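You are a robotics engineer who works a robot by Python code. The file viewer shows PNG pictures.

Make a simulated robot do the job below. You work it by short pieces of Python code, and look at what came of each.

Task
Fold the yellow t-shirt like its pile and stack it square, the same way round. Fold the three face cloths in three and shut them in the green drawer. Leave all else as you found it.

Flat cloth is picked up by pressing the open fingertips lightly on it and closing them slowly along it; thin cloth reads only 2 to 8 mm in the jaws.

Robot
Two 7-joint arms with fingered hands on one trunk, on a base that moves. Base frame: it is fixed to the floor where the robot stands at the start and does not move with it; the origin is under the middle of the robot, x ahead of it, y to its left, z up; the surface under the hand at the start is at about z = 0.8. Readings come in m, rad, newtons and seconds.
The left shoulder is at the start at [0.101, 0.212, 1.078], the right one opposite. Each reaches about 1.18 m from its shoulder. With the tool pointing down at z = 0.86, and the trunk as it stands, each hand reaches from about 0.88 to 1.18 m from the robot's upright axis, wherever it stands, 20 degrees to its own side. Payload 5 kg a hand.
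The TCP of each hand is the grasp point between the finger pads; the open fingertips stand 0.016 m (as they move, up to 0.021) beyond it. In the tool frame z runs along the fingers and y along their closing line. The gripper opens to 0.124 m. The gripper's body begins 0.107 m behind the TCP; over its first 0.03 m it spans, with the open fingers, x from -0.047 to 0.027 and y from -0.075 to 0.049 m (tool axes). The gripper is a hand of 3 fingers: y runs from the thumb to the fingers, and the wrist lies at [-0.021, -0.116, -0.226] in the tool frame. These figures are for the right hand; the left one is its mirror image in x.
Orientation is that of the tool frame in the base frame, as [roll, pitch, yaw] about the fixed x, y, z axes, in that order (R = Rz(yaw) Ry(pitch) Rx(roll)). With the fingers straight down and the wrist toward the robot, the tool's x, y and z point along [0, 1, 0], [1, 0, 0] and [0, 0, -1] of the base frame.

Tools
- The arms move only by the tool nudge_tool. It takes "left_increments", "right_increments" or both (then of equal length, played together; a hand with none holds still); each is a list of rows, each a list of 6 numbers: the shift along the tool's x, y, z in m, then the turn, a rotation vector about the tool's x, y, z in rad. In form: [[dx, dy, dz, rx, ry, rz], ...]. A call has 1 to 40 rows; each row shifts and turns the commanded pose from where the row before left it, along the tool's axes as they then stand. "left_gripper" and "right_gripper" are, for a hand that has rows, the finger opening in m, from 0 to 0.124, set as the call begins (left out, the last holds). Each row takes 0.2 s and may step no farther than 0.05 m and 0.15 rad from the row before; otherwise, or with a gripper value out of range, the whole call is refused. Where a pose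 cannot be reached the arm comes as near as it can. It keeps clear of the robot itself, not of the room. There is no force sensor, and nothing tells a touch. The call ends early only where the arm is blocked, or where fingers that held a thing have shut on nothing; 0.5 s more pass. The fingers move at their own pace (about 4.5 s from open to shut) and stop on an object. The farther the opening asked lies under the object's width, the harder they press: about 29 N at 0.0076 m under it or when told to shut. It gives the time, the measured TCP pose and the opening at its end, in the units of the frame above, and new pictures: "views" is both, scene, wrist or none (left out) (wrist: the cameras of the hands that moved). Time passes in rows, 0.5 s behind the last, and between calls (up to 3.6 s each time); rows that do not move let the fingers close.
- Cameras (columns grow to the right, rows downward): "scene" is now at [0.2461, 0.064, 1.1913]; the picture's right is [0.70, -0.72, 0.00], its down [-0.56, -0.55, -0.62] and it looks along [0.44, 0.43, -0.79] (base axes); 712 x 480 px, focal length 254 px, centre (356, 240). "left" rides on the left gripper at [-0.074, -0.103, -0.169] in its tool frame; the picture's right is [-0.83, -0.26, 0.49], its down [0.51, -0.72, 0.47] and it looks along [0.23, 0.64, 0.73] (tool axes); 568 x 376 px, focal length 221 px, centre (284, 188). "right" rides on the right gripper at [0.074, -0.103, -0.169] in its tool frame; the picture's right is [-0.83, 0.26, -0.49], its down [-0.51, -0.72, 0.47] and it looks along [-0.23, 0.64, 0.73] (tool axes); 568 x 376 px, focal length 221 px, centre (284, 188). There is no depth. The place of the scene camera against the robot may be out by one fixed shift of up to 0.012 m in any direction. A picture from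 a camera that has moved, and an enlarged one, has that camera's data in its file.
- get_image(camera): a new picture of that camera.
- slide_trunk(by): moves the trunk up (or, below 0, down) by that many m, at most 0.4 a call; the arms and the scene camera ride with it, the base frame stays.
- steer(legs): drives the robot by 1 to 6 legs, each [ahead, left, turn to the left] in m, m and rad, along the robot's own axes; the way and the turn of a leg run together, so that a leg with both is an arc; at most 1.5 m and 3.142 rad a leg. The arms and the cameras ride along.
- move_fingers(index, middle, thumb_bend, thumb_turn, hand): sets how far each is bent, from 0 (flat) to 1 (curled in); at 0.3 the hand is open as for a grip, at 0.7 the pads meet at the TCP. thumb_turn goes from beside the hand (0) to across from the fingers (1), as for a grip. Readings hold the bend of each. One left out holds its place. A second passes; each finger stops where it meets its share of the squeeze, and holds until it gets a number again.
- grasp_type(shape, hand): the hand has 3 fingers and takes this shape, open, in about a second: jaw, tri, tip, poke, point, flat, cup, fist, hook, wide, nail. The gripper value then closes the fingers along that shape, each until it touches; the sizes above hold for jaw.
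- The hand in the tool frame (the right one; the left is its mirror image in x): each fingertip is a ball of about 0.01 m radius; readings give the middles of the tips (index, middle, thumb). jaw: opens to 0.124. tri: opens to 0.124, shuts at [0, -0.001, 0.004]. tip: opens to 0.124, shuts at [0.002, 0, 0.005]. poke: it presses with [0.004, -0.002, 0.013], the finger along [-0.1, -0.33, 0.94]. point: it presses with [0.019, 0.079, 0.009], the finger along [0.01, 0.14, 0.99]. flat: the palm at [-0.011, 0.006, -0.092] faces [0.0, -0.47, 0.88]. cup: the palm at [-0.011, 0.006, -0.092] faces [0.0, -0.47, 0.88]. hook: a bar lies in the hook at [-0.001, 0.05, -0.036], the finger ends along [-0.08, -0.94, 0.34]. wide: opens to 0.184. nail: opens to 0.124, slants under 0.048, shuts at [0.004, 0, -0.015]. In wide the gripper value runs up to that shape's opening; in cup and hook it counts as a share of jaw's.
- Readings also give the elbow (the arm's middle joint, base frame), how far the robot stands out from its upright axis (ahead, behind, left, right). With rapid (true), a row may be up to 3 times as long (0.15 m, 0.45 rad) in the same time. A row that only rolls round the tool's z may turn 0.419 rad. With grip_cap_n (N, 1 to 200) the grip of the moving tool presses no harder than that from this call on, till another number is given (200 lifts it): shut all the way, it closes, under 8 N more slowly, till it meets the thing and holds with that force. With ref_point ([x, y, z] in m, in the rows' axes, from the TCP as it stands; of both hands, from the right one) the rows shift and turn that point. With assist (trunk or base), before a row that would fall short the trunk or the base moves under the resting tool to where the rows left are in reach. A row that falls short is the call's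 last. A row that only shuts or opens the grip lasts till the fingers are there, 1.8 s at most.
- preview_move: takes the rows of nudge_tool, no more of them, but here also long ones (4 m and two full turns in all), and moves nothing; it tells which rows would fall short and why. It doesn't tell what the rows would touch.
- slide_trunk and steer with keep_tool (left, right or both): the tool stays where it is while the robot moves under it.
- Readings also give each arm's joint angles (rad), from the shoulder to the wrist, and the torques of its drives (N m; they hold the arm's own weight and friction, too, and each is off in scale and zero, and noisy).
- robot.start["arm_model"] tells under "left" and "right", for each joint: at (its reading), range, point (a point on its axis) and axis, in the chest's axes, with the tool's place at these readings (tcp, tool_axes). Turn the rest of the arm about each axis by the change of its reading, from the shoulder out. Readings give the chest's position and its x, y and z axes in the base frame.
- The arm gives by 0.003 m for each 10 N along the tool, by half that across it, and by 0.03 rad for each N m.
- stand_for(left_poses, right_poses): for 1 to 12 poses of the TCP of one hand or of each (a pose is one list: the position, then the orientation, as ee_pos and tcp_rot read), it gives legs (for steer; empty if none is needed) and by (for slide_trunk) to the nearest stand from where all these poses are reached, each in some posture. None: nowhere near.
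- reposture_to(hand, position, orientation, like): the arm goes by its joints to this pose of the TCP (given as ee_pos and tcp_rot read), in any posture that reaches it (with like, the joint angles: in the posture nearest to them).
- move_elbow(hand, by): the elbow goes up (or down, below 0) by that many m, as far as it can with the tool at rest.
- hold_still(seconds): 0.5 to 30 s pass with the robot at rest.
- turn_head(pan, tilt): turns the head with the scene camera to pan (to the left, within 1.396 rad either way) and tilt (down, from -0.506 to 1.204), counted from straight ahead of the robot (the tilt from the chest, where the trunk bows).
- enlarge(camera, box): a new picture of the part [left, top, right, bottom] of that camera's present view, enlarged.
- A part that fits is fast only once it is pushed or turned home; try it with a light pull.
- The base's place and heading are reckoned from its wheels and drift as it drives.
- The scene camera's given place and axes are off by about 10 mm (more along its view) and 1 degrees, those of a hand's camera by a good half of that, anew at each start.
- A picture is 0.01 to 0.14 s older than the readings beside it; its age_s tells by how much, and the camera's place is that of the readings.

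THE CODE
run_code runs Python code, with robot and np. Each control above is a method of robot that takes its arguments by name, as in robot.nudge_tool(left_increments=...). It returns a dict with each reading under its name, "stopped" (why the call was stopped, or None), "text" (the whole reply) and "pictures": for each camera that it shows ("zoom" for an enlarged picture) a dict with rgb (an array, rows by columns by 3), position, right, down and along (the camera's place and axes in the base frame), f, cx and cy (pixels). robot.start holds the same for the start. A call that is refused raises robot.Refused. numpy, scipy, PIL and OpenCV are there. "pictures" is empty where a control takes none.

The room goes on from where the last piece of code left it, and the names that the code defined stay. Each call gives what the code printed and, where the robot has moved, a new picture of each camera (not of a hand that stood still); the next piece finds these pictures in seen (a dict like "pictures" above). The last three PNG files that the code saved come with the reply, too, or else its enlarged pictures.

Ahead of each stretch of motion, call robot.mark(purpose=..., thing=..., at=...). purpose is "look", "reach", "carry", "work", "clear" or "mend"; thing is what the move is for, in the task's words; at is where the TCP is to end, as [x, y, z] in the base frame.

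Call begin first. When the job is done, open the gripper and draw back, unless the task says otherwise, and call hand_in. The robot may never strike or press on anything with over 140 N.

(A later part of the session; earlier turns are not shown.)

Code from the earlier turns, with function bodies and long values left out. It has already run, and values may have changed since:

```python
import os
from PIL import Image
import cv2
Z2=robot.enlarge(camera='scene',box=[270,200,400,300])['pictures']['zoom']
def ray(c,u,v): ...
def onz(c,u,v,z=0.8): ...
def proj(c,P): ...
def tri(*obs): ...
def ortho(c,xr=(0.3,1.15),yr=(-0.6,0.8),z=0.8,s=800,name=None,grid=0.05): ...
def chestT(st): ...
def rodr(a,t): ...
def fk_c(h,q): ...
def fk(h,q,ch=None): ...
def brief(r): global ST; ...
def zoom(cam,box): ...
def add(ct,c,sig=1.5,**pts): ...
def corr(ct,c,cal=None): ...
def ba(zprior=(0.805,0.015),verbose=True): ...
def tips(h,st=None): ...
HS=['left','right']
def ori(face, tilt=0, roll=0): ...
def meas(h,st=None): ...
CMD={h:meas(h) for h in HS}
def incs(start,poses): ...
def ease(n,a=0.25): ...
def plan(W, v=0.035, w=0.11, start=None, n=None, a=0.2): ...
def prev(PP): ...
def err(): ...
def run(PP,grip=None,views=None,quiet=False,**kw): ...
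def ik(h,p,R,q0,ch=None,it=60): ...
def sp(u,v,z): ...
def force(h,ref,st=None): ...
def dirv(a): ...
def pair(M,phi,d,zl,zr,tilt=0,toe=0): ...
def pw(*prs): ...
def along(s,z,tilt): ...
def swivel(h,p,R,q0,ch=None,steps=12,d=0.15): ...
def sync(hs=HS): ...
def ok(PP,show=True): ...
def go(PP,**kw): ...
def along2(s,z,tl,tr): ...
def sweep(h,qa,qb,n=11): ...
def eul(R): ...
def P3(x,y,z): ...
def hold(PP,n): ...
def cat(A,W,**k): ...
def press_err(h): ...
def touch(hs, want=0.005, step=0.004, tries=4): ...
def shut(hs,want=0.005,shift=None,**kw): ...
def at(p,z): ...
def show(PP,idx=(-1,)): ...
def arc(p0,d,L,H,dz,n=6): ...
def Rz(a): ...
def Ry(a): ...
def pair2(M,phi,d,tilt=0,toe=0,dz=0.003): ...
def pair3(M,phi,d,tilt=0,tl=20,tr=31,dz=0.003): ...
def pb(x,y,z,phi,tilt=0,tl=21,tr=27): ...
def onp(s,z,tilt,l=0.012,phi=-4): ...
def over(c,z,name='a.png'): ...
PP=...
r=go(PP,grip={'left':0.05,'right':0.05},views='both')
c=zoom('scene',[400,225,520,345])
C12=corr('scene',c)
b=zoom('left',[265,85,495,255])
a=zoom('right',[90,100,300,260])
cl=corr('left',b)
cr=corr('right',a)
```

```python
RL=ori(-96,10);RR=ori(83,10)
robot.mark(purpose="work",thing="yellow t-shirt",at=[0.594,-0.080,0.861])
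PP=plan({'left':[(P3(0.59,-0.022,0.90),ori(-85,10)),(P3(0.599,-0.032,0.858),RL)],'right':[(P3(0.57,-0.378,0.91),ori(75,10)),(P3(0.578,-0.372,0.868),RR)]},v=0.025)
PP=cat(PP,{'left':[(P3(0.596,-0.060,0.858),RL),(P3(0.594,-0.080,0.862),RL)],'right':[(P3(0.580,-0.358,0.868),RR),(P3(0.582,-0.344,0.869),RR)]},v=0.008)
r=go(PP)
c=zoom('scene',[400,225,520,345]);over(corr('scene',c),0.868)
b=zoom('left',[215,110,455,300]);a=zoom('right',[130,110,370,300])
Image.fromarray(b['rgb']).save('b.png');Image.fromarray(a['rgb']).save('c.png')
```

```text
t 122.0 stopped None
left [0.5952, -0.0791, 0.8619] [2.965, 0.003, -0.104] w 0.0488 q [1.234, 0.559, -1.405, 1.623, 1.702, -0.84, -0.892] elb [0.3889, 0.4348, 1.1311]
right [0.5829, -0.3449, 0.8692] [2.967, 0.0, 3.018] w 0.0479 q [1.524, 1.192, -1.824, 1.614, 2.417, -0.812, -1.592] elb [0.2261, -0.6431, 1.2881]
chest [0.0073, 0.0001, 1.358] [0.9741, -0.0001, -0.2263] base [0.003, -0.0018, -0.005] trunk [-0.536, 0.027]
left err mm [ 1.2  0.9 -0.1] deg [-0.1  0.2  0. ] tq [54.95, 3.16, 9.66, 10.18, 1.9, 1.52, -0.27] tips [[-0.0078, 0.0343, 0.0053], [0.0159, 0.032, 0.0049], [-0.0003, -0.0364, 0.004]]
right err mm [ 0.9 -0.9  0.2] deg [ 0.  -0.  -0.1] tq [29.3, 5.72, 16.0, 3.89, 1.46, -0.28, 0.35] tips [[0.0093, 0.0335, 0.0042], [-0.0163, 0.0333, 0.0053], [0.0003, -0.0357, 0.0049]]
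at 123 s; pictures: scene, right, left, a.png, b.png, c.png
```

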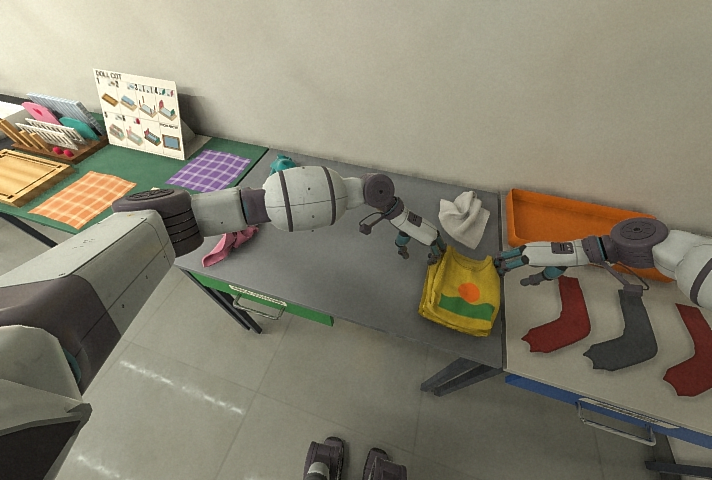

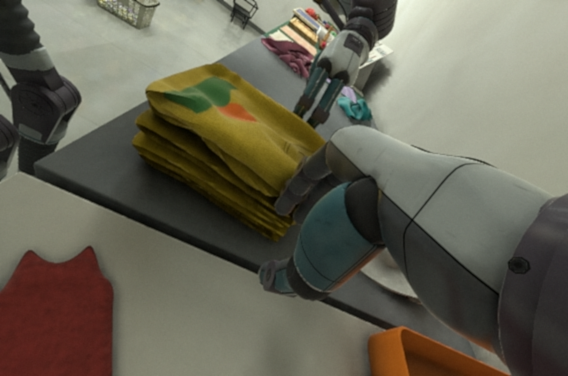

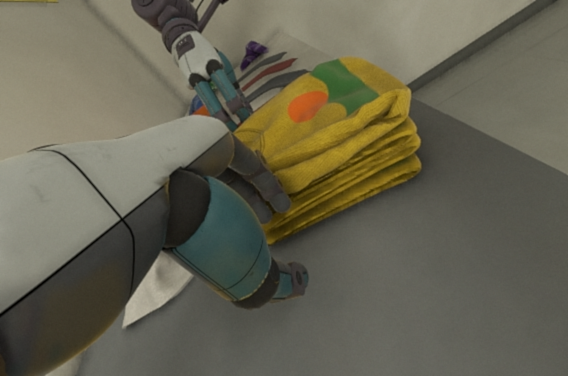

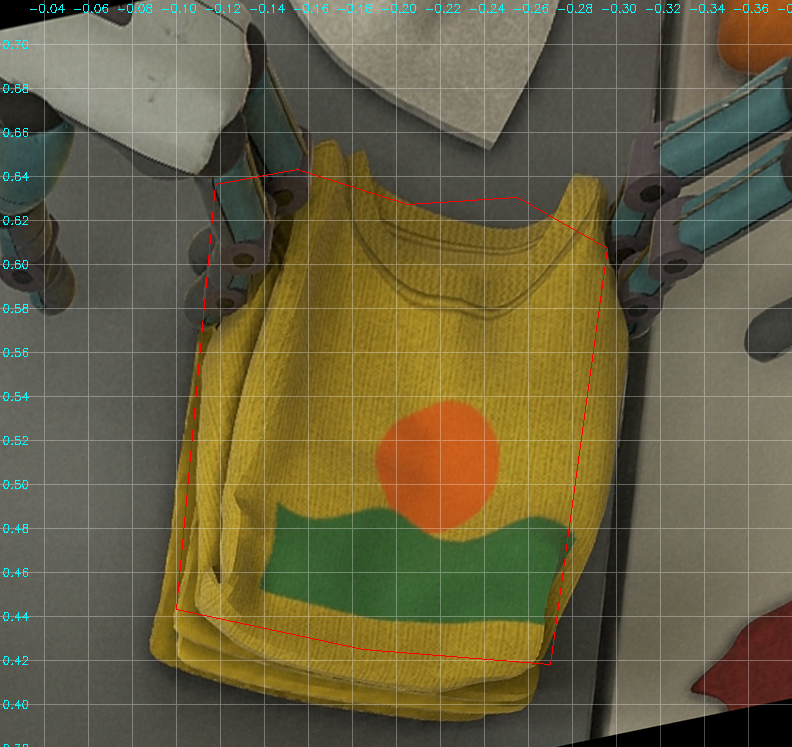

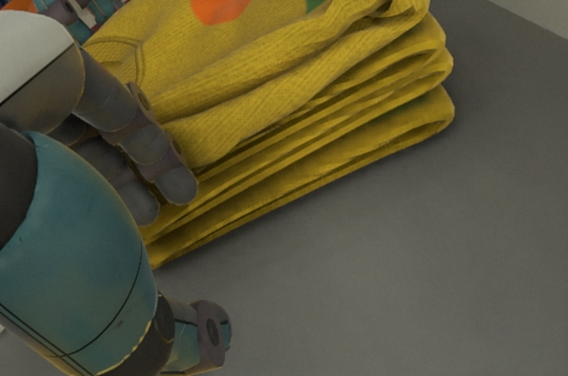

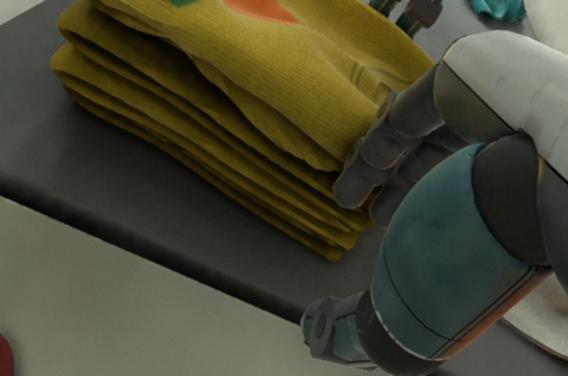

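```python
robot.mark(purpose="clear",thing="yellow t-shirt",at=[0.62,0.02,0.96])
PP=plan({'left':[(P3(0.598,-0.052,0.868),RL),(P3(0.61,0.02,0.95),ori(-70,5))],'right':[(P3(0.579,-0.366,0.876),RR),(P3(0.62,-0.39,0.97),ori(60,5))]},v=0.025)
r=go(PP,views='both')
V13=r['pictures']
c=zoom('scene',[400,225,520,345]);C13=corr('scene',c);over(C13,0.872)
b=zoom('left',[265,85,495,255]);Image.fromarray(c['rgb']).save('b.png');Image.fromarray(b['rgb']).save('c.png')
```

```text
t 125.3 stopped None
left [0.6115, 0.0207, 0.9493] [3.048, 0.005, 0.347] w 0.0495 q [1.349, 0.803, -1.419, 1.902, 1.36, -0.777, -0.194] elb [0.3521, 0.5308, 1.2041]
right [0.6211, -0.3903, 0.9692] [3.054, 0.0, 2.616] w 0.0495 q [1.775, 1.307, -1.908, 1.744, 2.136, -0.682, -0.988] elb [0.1831, -0.665, 1.3391]
chest [0.0076, -0.0003, 1.3585] [0.9744, -0.0001, -0.2248] base [0.003, -0.0018, -0.005] trunk [-0.536, 0.027]
left err mm [ 1.5  0.7 -0.7] deg [-0.4  0.1 -0.1] tq [52.52, 8.94, 10.96, 5.63, 0.82, 1.64, -0.33] tips [[-0.0083, 0.0345, 0.0062], [0.0145, 0.0342, 0.0046], [-0.0003, -0.0364, 0.004]]
right err mm [ 1.1 -0.3 -0.8] deg [ 0.  -0.  -0.1] tq [28.29, 1.66, 17.43, 1.36, 0.88, 0.58, 0.2] tips [[0.0079, 0.0344, 0.0051], [-0.0163, 0.0333, 0.0053], [0.0003, -0.0357, 0.0049]]
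at 125 s; pictures: scene, right, left, a.png, b.png, c.png
```

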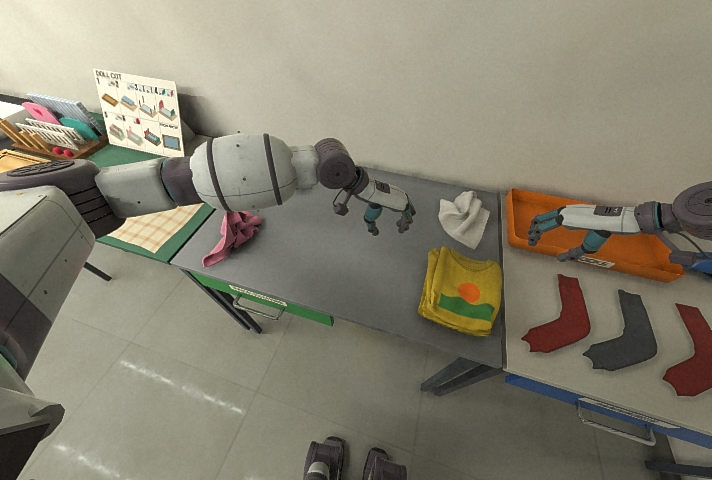

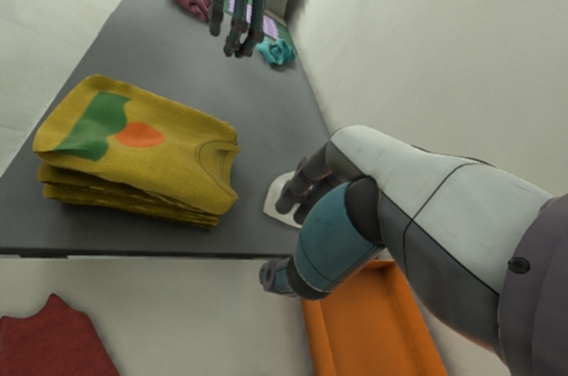

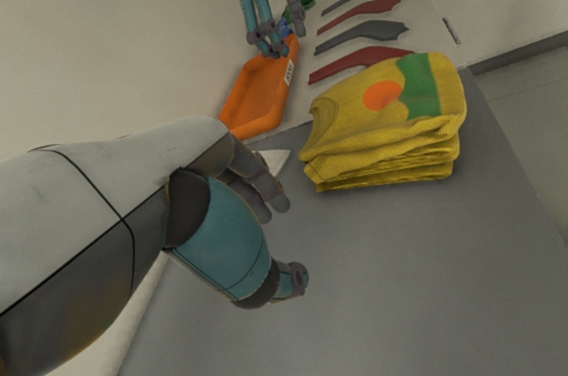

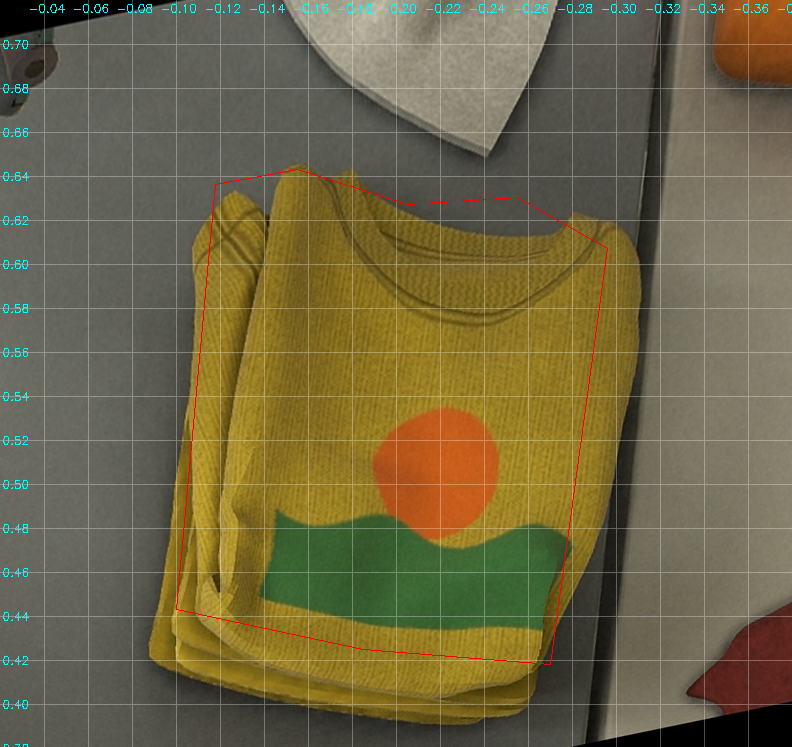

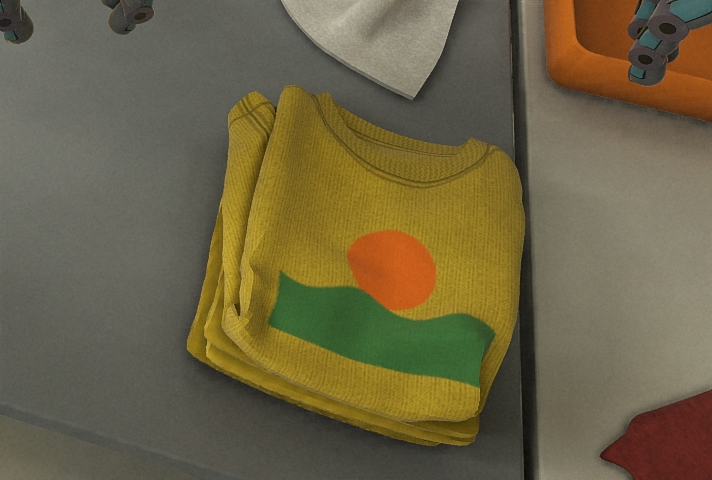

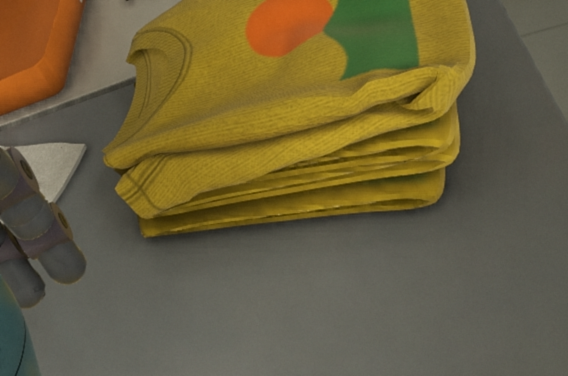

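```python
W1=zoom('scene',[420,180,510,255]);W1c=corr('scene',W1)
W1r=zoom('right',[240,140,360,250]);W1l=zoom('left',[225,120,315,200])
ortho(W1c,z=0.80,xr=(0.62,1.02),yr=(-0.40,-0.05),s=2000,name='a.png',grid=0.02)
Image.fromarray(W1['rgb']).save('b.png')
Image.fromarray(np.hstack([W1r['rgb'],W1l['rgb']])).save('c.png')
```

```text
at 125 s; pictures: a.png, b.png, c.png
```

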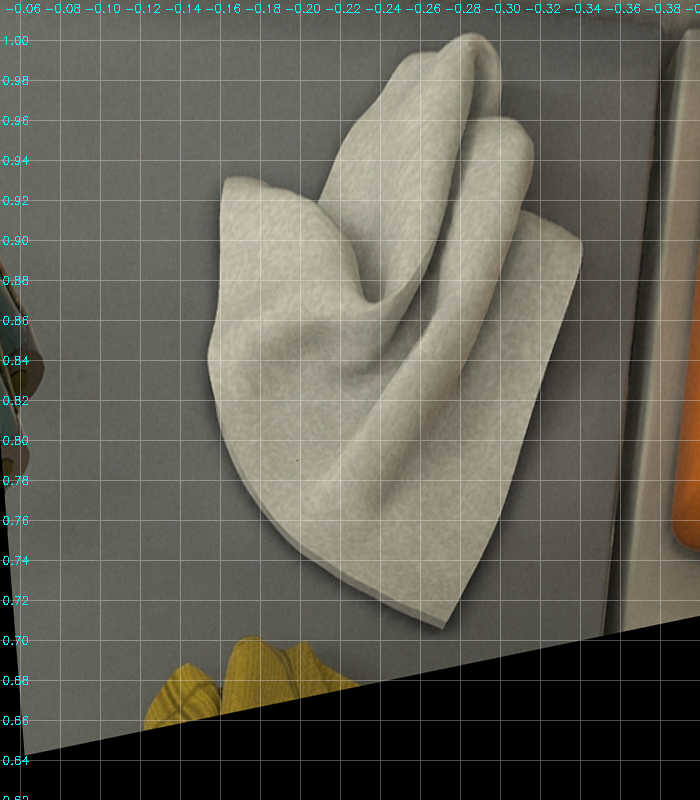

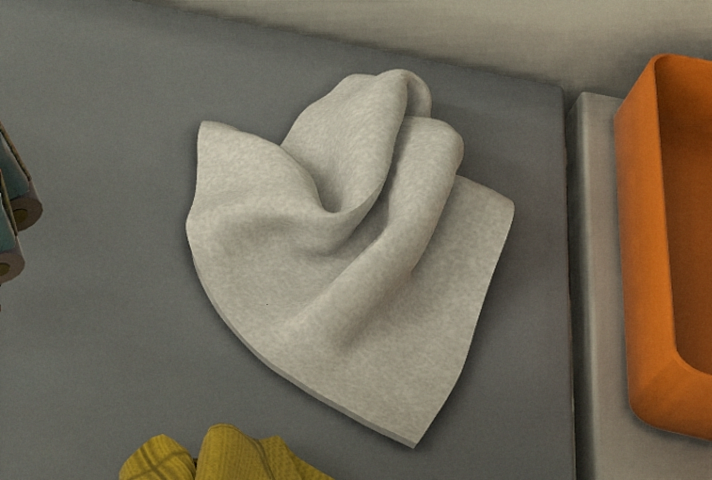

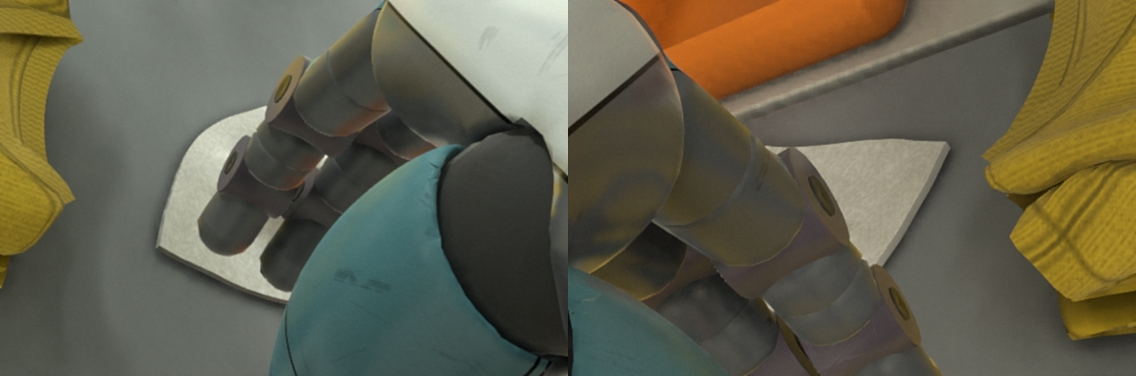

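```python
z2=corr('scene',Z2)
for n,p,q in[('C1',(415,444),(484,376)),('C4',(514,205),(451,166)),('C2',(201,122),(166,217)),('kink',(187,228),(189,286)),('top',(403,70),(370,127))]:
    print(n,tri((W1c,*p),(z2,*q)))
print(tri((W1c,415,444),(corr('right',W1r),160,246),(corr('left',W1l),946-568,142)))
import glob;print(sorted(os.listdir('pics'))[-12:])
```

```text
C1 (array([ 0.69529085, -0.26635996,  0.81613568]), [0.0009, 0.0009])
C4 (array([ 0.86174483, -0.32653855,  0.83178352]), [0.0017, 0.0017])
C2 (array([ 0.93089832, -0.16272981,  0.79888031]), [0.0004, 0.0004])
kink (array([ 0.7992768, -0.1455603,  0.8406395]), [0.0011, 0.0011])
top (array([ 0.98460589, -0.30126272,  0.80472453]), [0.0209, 0.0209])
(array([ 0.71127308, -0.27687079,  0.79518055]), [0.0028, 0.0025, 0.002])
['181_left.json', '181_left.png', '181_right.json', '181_right.png', '181_scene.json', '181_scene.png', '182_zoom.json', '182_zoom.png', '183_zoom.json', '183_zoom.png', '184_zoom.json', '184_zoom.png']
at 125 s; pictures: none, as the robot has not moved
```

```python
robot.mark(purpose="reach",thing="white face cloth",at=[0.737,-0.263,0.90])
r=robot.steer(legs=[[0.10,0,0]]);brief(r);sync()
c=zoom('scene',[430,200,530,285]);W2=corr('scene',c)
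ortho(W2,z=0.80,xr=(0.62,1.02),yr=(-0.40,-0.05),s=2000,name='a.png',grid=0.02)
wR=P3(0.737,-0.263,0);wL=P3(0.906,-0.177,0)
PP=plan({'left':[(P3(0.85,-0.10,0.93),ori(-80,2)),(at(wL,0.885),ori(-86,-1))],'right':[(P3(0.735,-0.32,0.945),ori(5,2)),(at(wR,0.885),ori(-22,-1))]},v=0.03,w=0.13)
ok(PP);show(PP)
```

```text
t 127.1 stopped None
left [0.7122, 0.0207, 0.9504] [3.048, 0.005, 0.345] w 0.0495 q [1.349, 0.801, -1.419, 1.901, 1.361, -0.777, -0.197] elb [0.454, 0.5311, 1.2039]
right [0.7209, -0.3901, 0.9711] [3.054, 0.003, 2.616] w 0.0495 q [1.775, 1.309, -1.906, 1.745, 2.136, -0.684, -0.988] elb [0.2842, -0.665, 1.3389]
chest [0.1072, 0.0004, 1.3584] [0.9748, -0.001, -0.223] base [0.0987, -0.0033, -0.003] trunk [-0.537, 0.027]
['every row is in reach']
left 13 [ 1.43  0.06 -1.39  0.82  1.69 -1.   -0.94] 0.0002 elb [0.58 0.21 1.19] wr [ 0.92 -0.06  1.11]
right 13 [ 1.63  0.97 -1.92  2.01  0.58 -1.21  1.76] 0.0001 elb [ 0.42 -0.59  1.29] wr [ 0.63 -0.24  1.11]
at 127 s; pictures: scene, right, left, a.png
```

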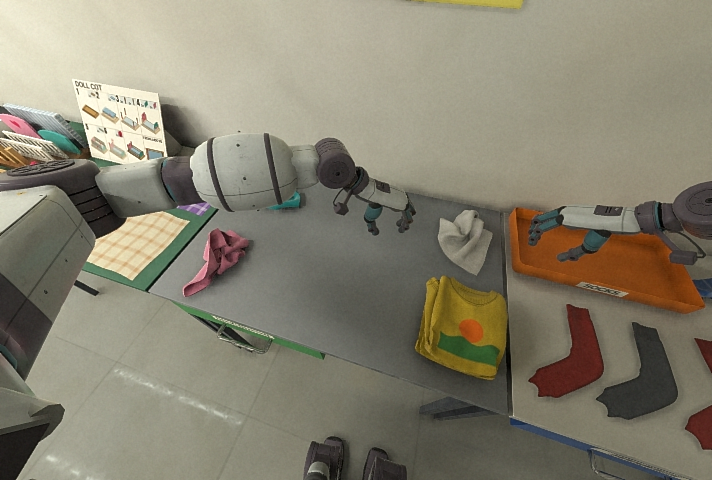

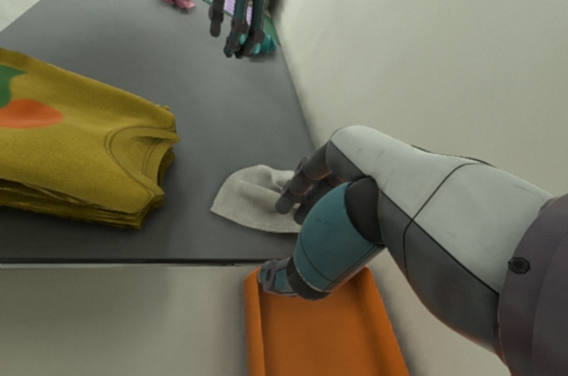

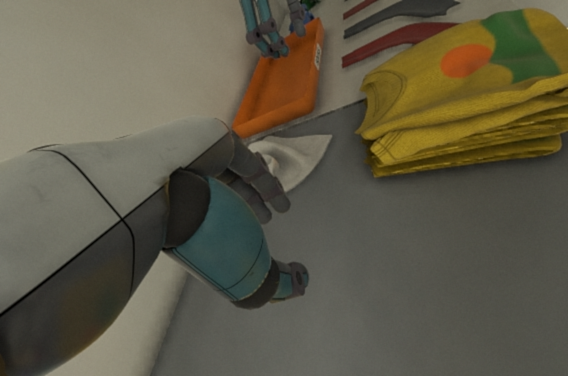

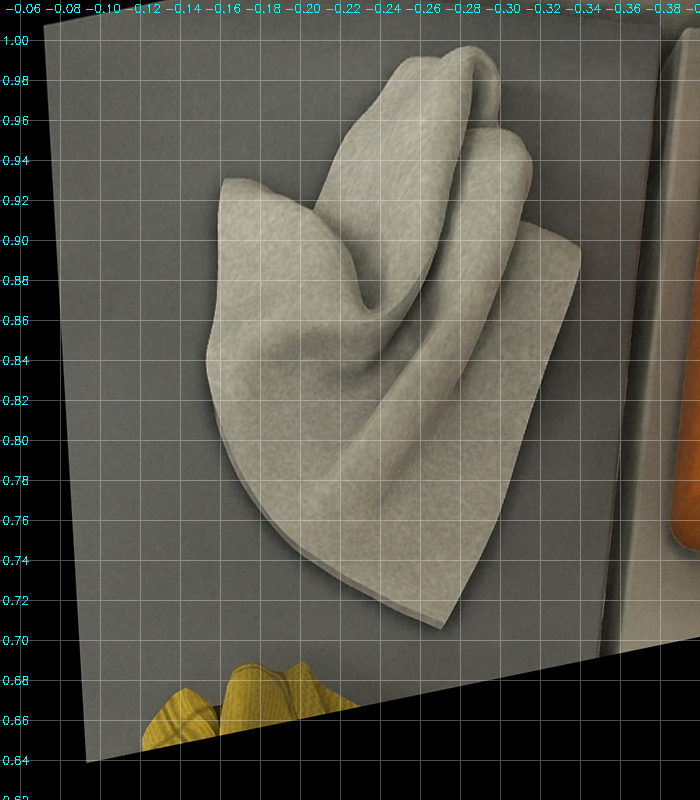

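```python
r=go(PP,grip={'left':0.036,'right':0.04},views='both')
def marktips(h,pic,z=0.80,name=None,pos=None,scale=1):
    c=corr(h,pic);im=pic['rgb'].copy()
    for p in tips(h):
        p=p.copy()
        if pos is not None: p[:2]+=pos[:2]-meas(h)[0][:2]
        p[2]=z;cv2.circle(im,tuple(int(x) for x in proj(c,p)),5,(255,0,0),2)
    if name: Image.fromarray(im).save(name)
    return im
a=zoom('right',[100,100,400,340]);b=zoom('left',[220,110,520,340])
marktips('right',a,name='a.png');marktips('left',b,name='b.png');WR=corr('right',a);WL=corr('left',b)
```

```text
t 130.4 stopped None
left [0.9059, -0.1767, 0.8845] [-3.126, 0.002, 0.072] w 0.036 q [1.417, 0.065, -1.363, 0.822, 1.669, -1.014, -0.93] elb [0.576, 0.2081, 1.1832]
right [0.737, -0.2625, 0.8846] [-3.126, -0.005, 1.185] w 0.0387 q [1.602, 0.981, -1.89, 2.014, 0.572, -1.22, 1.749] elb [0.414, -0.59, 1.286]
chest [0.1085, 0.0006, 1.3586] [0.9745, -0.001, -0.2245] base [0.0987, -0.0033, -0.003] trunk [-0.537, 0.027]
left err mm [-0.1  0.3 -0.5] deg [-0.1  0.1  0.1] tq [71.31, -4.25, 6.81, 7.06, 1.47, 1.06, -0.3] tips [[-0.0077, 0.0276, 0.0048], [0.0157, 0.0284, 0.0044], [0.0, -0.0289, 0.0038]]
right err mm [ 0.   0.5 -0.4] deg [ 0.2 -0.2 -0.1] tq [33.17, 2.4, 16.05, 4.91, -1.31, 0.03, 0.18] tips [[0.008, 0.0298, 0.005], [-0.0164, 0.0303, 0.0048], [0.0001, -0.0294, 0.0027]]
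at 130 s; pictures: scene, right, left, a.png, b.png
```

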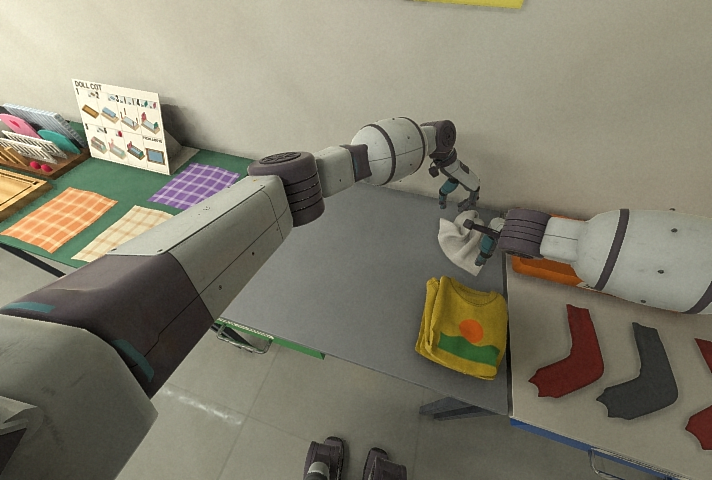

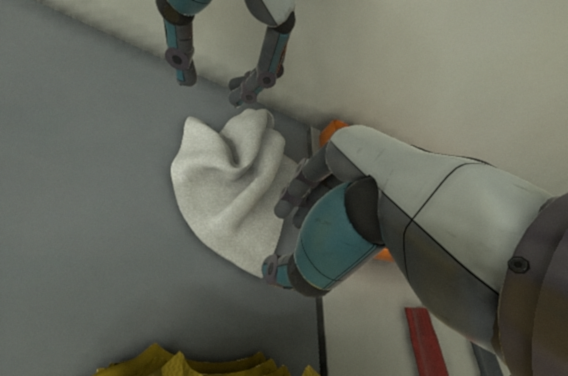

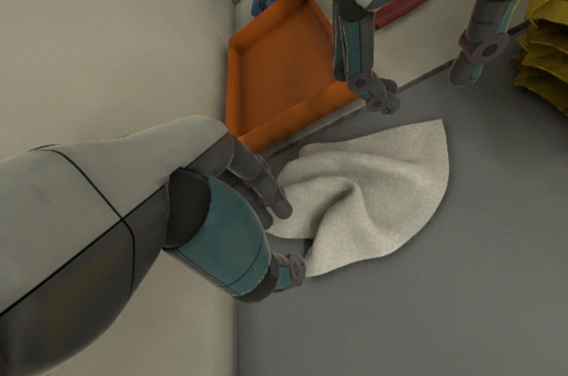

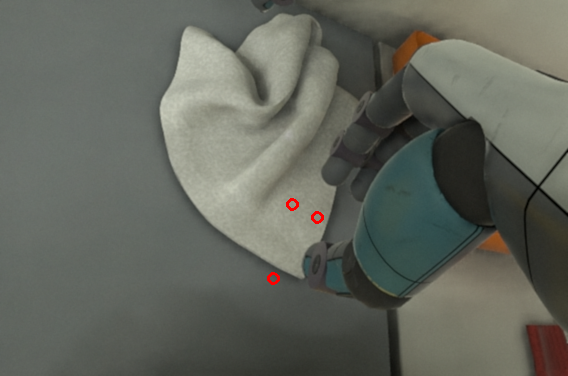

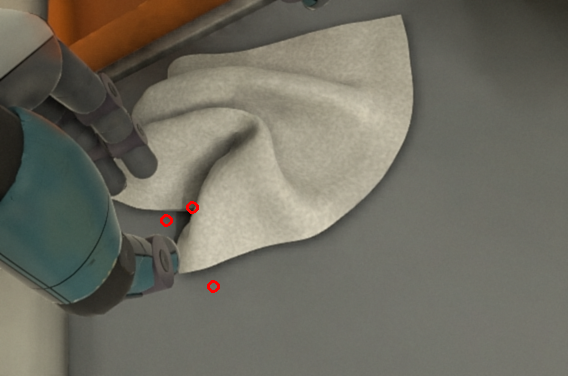

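```python
print('C2',tri((WR,187,27),(WL,180,272)))
print('kink',tri((WR,161,105),(WL,312,239)))
print('C1',tri((WR,303,280),(WL,402,15)))
print('side',tri((WR,240,57),(WL,204,180)))
print(onz(WL,180,272,0.80),onz(WL,312,239,0.80),onz(WL,402,15,0.80),onz(WL,168,66,0.80),onz(WL,190,220,0.812))
print(onz(WR,303,280,0.80),onz(WR,187,27,0.80))
```

```text
C2 (array([ 0.92087814, -0.16185099,  0.80703298]), [0.0004, 0.0004])
kink (array([ 0.83452601, -0.15357502,  0.80510667]), [0.0009, 0.0009])
C1 (array([ 0.70777038, -0.27303208,  0.80334761]), [0.0004, 0.0004])
side (array([ 0.87779123, -0.2038256 ,  0.83514814]), [0.0009, 0.0009])
[ 0.9237531  -0.16431863  0.8       ] [ 0.83424242 -0.15400048  0.8       ] [ 0.706017   -0.27511623  0.8       ] [ 0.87969902 -0.35076244  0.8       ] [ 0.90177774 -0.19125694  0.812     ]
[ 0.70835483 -0.27489767  0.8       ] [ 0.92732082 -0.16162908  0.8       ]
at 130 s; pictures: none, as the robot has not moved
```

```python
wL=P3(0.890,-0.170,0);wR=P3(0.733,-0.262,0)
RL=ori(-97,-1);RR=ori(-24,-1)
PP=plan({'left':[(at(wL,0.845),RL),(at(wL,0.825),RL)],'right':[(at(wR,0.845),RR),(at(wR,0.828),RR)]},v=0.02)
PP=cat(PP,{'left':[(at(wL,0.809),RL)],'right':[(at(wR,0.812),RR)]},n=4)
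robot.mark(purpose="reach",thing="white face cloth",at=at(wR,0.815).tolist())
r=go(PP);touch(HS)
a=zoom('right',[130,70,400,320]);b=zoom('left',[220,130,460,330])
```

```text
t 132.5 stopped None
left [0.889, -0.1719, 0.8165] [-3.14, 0.002, -0.12] w 0.0363 q [1.349, -0.033, -1.337, 0.585, 1.761, -1.087, -1.304] elb [0.562, 0.1609, 1.1583]
right [0.7334, -0.2613, 0.8193] [-3.138, -0.003, 1.155] w 0.0404 q [1.499, 0.923, -1.915, 1.925, 0.469, -1.185, 1.841] elb [0.4251, -0.573, 1.2529]
chest [0.1041, 0.0013, 1.3598] [0.9762, -0.0012, -0.2169] base [0.0988, -0.0033, -0.003] trunk [-0.537, 0.027]
left err mm [-1.  -1.9  7.5] deg [-0.9  0.2  0.1] tq [48.73, -2.35, -1.03, 2.48, -1.45, -0.99, -0.49] tips [[-0.0076, 0.0248, 0.0043], [0.0157, 0.0284, 0.0044], [0.0, -0.0289, 0.0038]]
right err mm [0.4 0.7 7.3] deg [-0.2 -0.8  0.2] tq [22.07, 2.66, 8.21, 3.43, 1.24, 0.41, -0.43] tips [[0.008, 0.0298, 0.005], [-0.0164, 0.0284, 0.004], [0.0007, -0.0306, 0.0029]]
{'left': (np.float64(0.0075), np.float64(0.8165)), 'right': (np.float64(0.0073), np.float64(0.8193))}
at 133 s; pictures: scene, right, left, 197_zoom.png, 198_zoom.png
```

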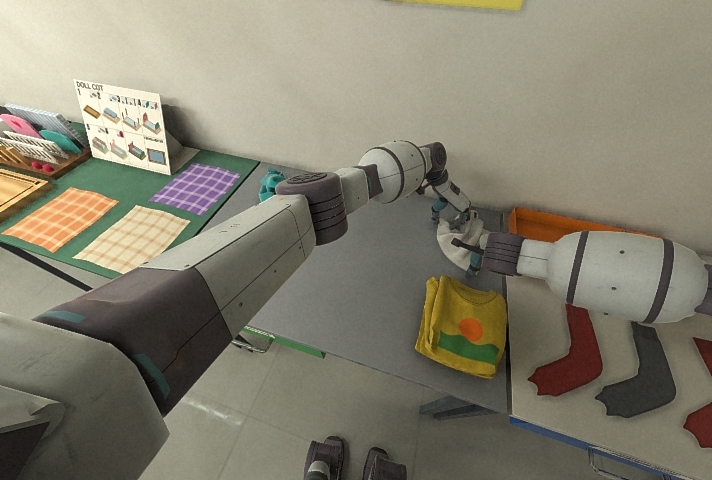

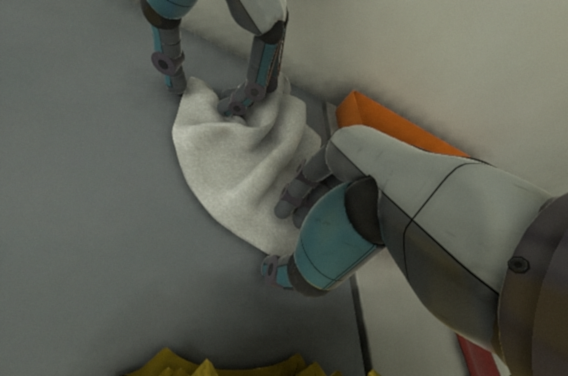

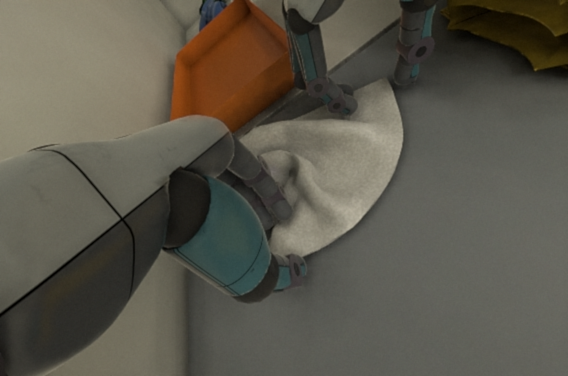

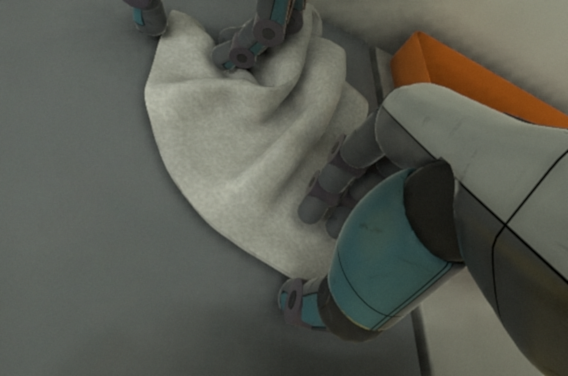

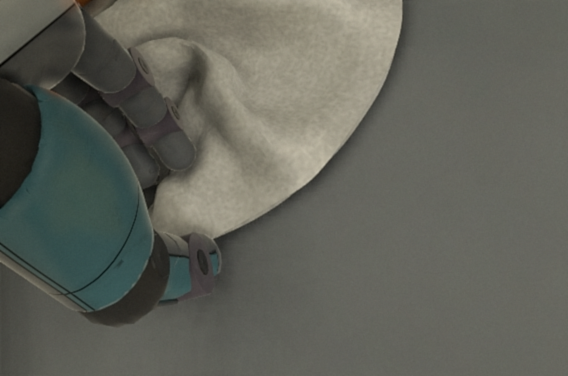

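```python
r=shut(HS,want=0.0045)
a=zoom('right',[130,50,400,320]);b=zoom('left',[220,60,460,330])
```

```text
t 135.1 stopped None
left [0.8896, -0.1708, 0.8163] [-3.129, 0.002, -0.124] w 0.0003 q [1.354, -0.028, -1.342, 0.6, 1.752, -1.089, -1.29] elb [0.5629, 0.164, 1.1589]
right [0.7332, -0.2611, 0.8198] [-3.131, -0.004, 1.155] w 0.0043 q [1.504, 0.927, -1.913, 1.93, 0.478, -1.187, 1.836] elb [0.4252, -0.5738, 1.2529]
chest [0.1062, 0.0004, 1.3592] [0.9754, -0.001, -0.2203] base [0.0987, -0.0033, -0.003] trunk [-0.537, 0.027]
left err mm [-0.4 -0.8  4.3] deg [-0.3  0.1 -0.1] tq [62.58, -3.68, 1.78, 4.58, 0.19, 0.2, -0.38] tips [[-0.0089, 0.0193, 0.0028], [0.0148, -0.0047, 0.0011], [-0.0008, 0.0081, -0.0022]]
right err mm [0.2 0.9 5. ] deg [ 0.1 -0.5  0.2] tq [27.96, 3.41, 9.69, 3.68, 0.09, 0.08, -0.24] tips [[0.0077, 0.025, 0.005], [-0.0158, 0.0087, 0.0044], [0.0004, -0.0076, 0.0034]]
at 135 s; pictures: scene, right, left, 201_zoom.png, 202_zoom.png
```

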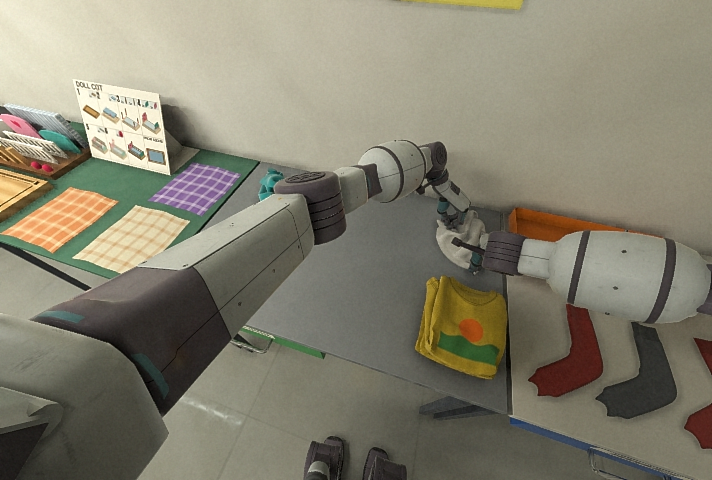

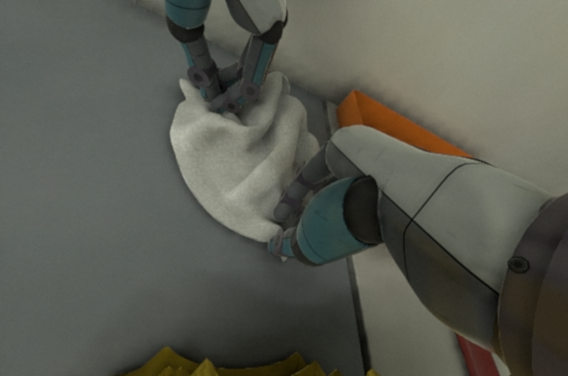

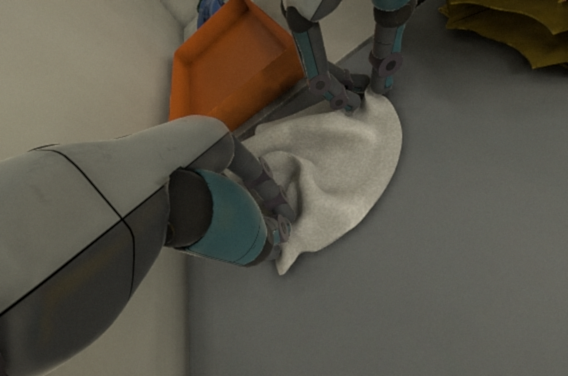

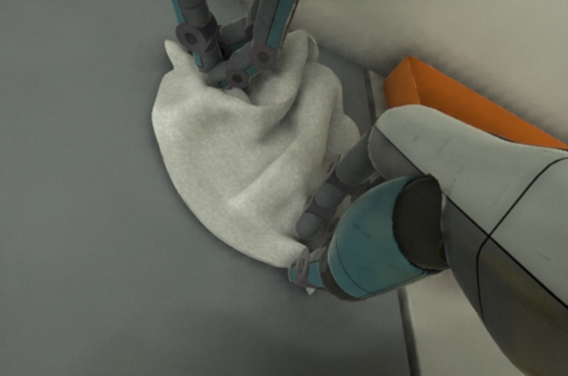

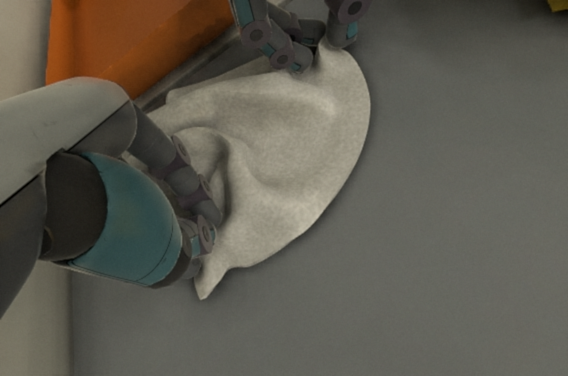

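```python
robot.mark(purpose="work",thing="white face cloth",at=[0.733,-0.255,0.87])
PP=hold(plan({h:[(meas(h)[0]+[0,0,0.001],CMD[h][1])] for h in HS},n=2),2)
PP=cat(PP,{h:[(PP[h][-1][0]+[0,0.005,0.05],CMD[h][1])] for h in HS},v=0.015)
r=go(PP)
a=zoom('right',[130,50,400,320]);b=zoom('left',[220,60,460,330])
```

```text
t 137.5 stopped None
left [0.8887, -0.1667, 0.8663] [-3.122, 0.002, -0.124] w 0.0019 q [1.403, 0.049, -1.365, 0.768, 1.745, -1.108, -1.166] elb [0.574, 0.1999, 1.1769]
right [0.7331, -0.2562, 0.8701] [-3.121, -0.002, 1.155] w 0.0016 q [1.588, 0.955, -1.904, 2.002, 0.562, -1.241, 1.799] elb [0.4228, -0.582, 1.2791]
chest [0.1083, 0.0, 1.3588] [0.9746, -0.001, -0.2239] base [0.0987, -0.0033, -0.003] trunk [-0.537, 0.027]
left err mm [-0.9 -0.9 -1. ] deg [ 0.1  0.1 -0.1] tq [73.53, -3.97, 6.57, 6.93, 1.64, 0.77, -0.27] tips [[-0.0089, 0.0199, 0.0042], [0.0146, -0.004, -0.0006], [-0.0004, 0.0074, -0.0022]]
right err mm [-0.1 -0.1 -0.7] deg [0.2 0.1 0.2] tq [35.24, 3.29, 16.69, 4.82, -1.03, -0.34, 0.15] tips [[0.0092, 0.018, 0.0027], [-0.0161, 0.0078, 0.0041], [0.0034, -0.0007, 0.0014]]
at 138 s; pictures: scene, right, left, 206_zoom.png, 207_zoom.png
```

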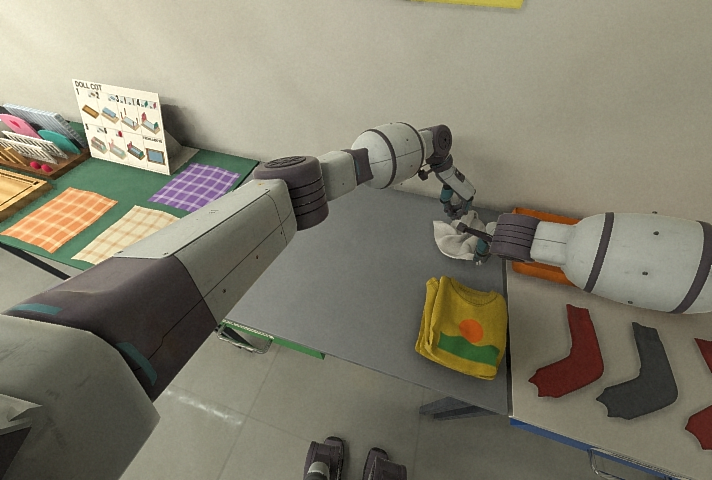

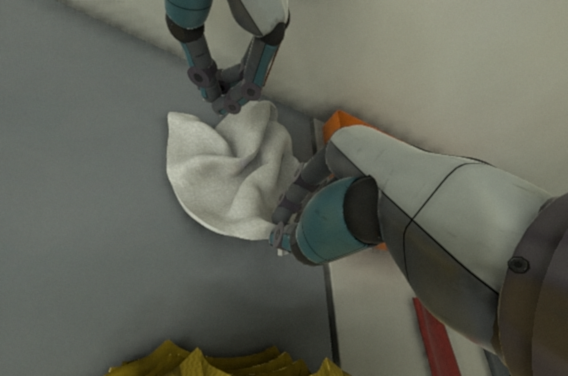

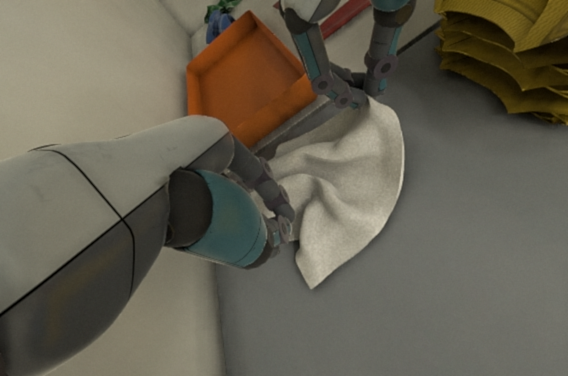

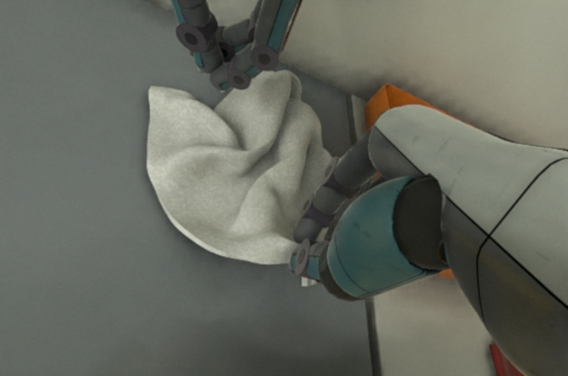

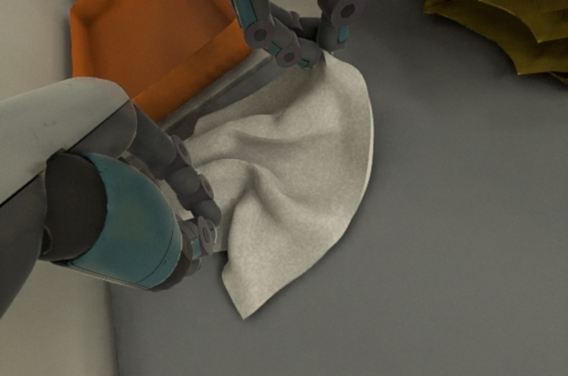

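```python
WR=corr('right',a);WL=corr('left',b)
print('C2',tri((WR,149,88),(WL,245,319)))
print('side1',tri((WR,188,92),(WL,223,266)))
ortho(WL,z=0.803,xr=(0.70,0.98),yr=(-0.34,-0.06),s=2400,name='a.png',grid=0.02)
ortho(WR,z=0.803,xr=(0.70,0.98),yr=(-0.34,-0.06),s=2400,name='b.png',grid=0.02)
```

```text
C2 (array([ 0.90142939, -0.13593576,  0.80658656]), [0.0008, 0.0008])
side1 (array([ 0.89250807, -0.16826053,  0.82605105]), [0.0005, 0.0005])
at 138 s; pictures: a.png, b.png
```

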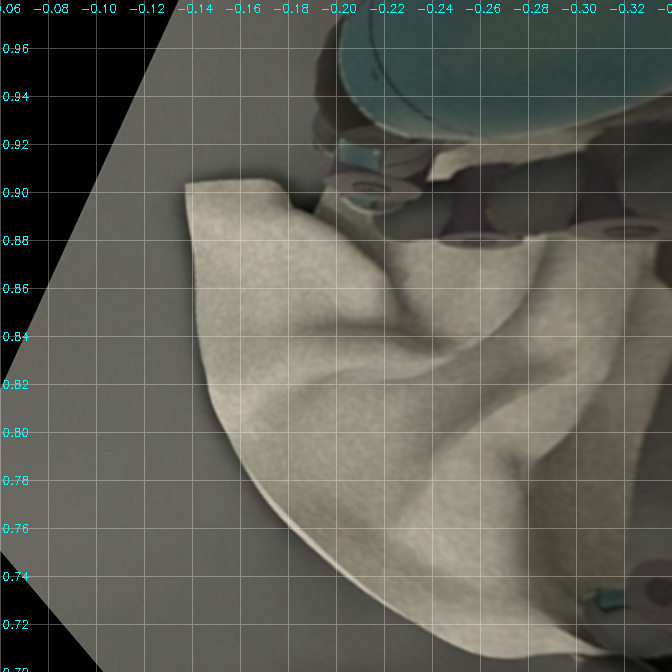

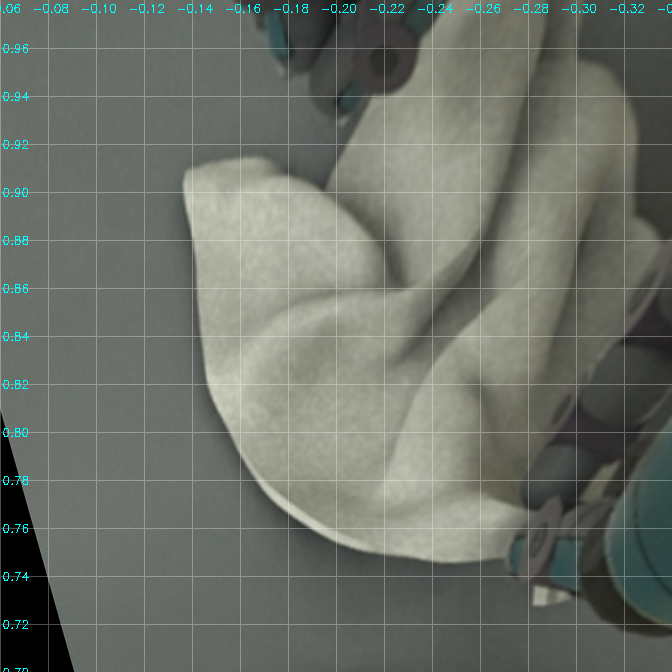

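```python
wL=P3(0.873,-0.167,0);RL=ori(-88,0)
robot.mark(purpose="mend",thing="white face cloth",at=at(wL,0.815).tolist())
PP=plan({'left':[(at(wL,0.85),RL)]},n=4)
PP=cat(PP,{'left':[(at(wL,0.8125),RL)]},n=5)
r=go(PP,grip={'left':0.033})
a=zoom('right',[130,60,300,200]);b=zoom('left',[220,160,400,330])
```

```text
t 139.9 stopped None
left [0.8724, -0.1681, 0.8167] [3.135, 0.003, 0.033] w 0.0315 q [1.323, 0.099, -1.372, 0.864, 1.667, -0.955, -1.0] elb [0.5581, 0.2242, 1.1419]
right [0.7325, -0.2561, 0.8699] [-3.121, -0.002, 1.154] w 0.0016 q [1.587, 0.953, -1.904, 2.0, 0.562, -1.239, 1.799] elb [0.4228, -0.582, 1.2791]
chest [0.1072, 0.0004, 1.3589] [0.975, -0.001, -0.2222] base [0.0987, -0.0033, -0.003] trunk [-0.537, 0.027]
left err mm [-0.6 -1.1  4.2] deg [-0.4  0.2 -0.1] tq [58.56, -1.46, 3.83, 4.66, 0.02, 0.3, -0.46] tips [[-0.0079, 0.0248, 0.0052], [0.0154, 0.0263, 0.0049], [0.0002, -0.0278, 0.0038]]
right err mm [-0.7  0.  -0.9] deg [0.2 0.1 0.1] tq [34.51, 1.89, 15.71, 5.64, -0.95, -0.29, 0.1] tips [[0.0092, 0.018, 0.0027], [-0.0161, 0.0078, 0.0041], [0.0034, -0.0007, 0.0014]]
at 140 s; pictures: scene, left, 211_zoom.png, 212_zoom.png
```

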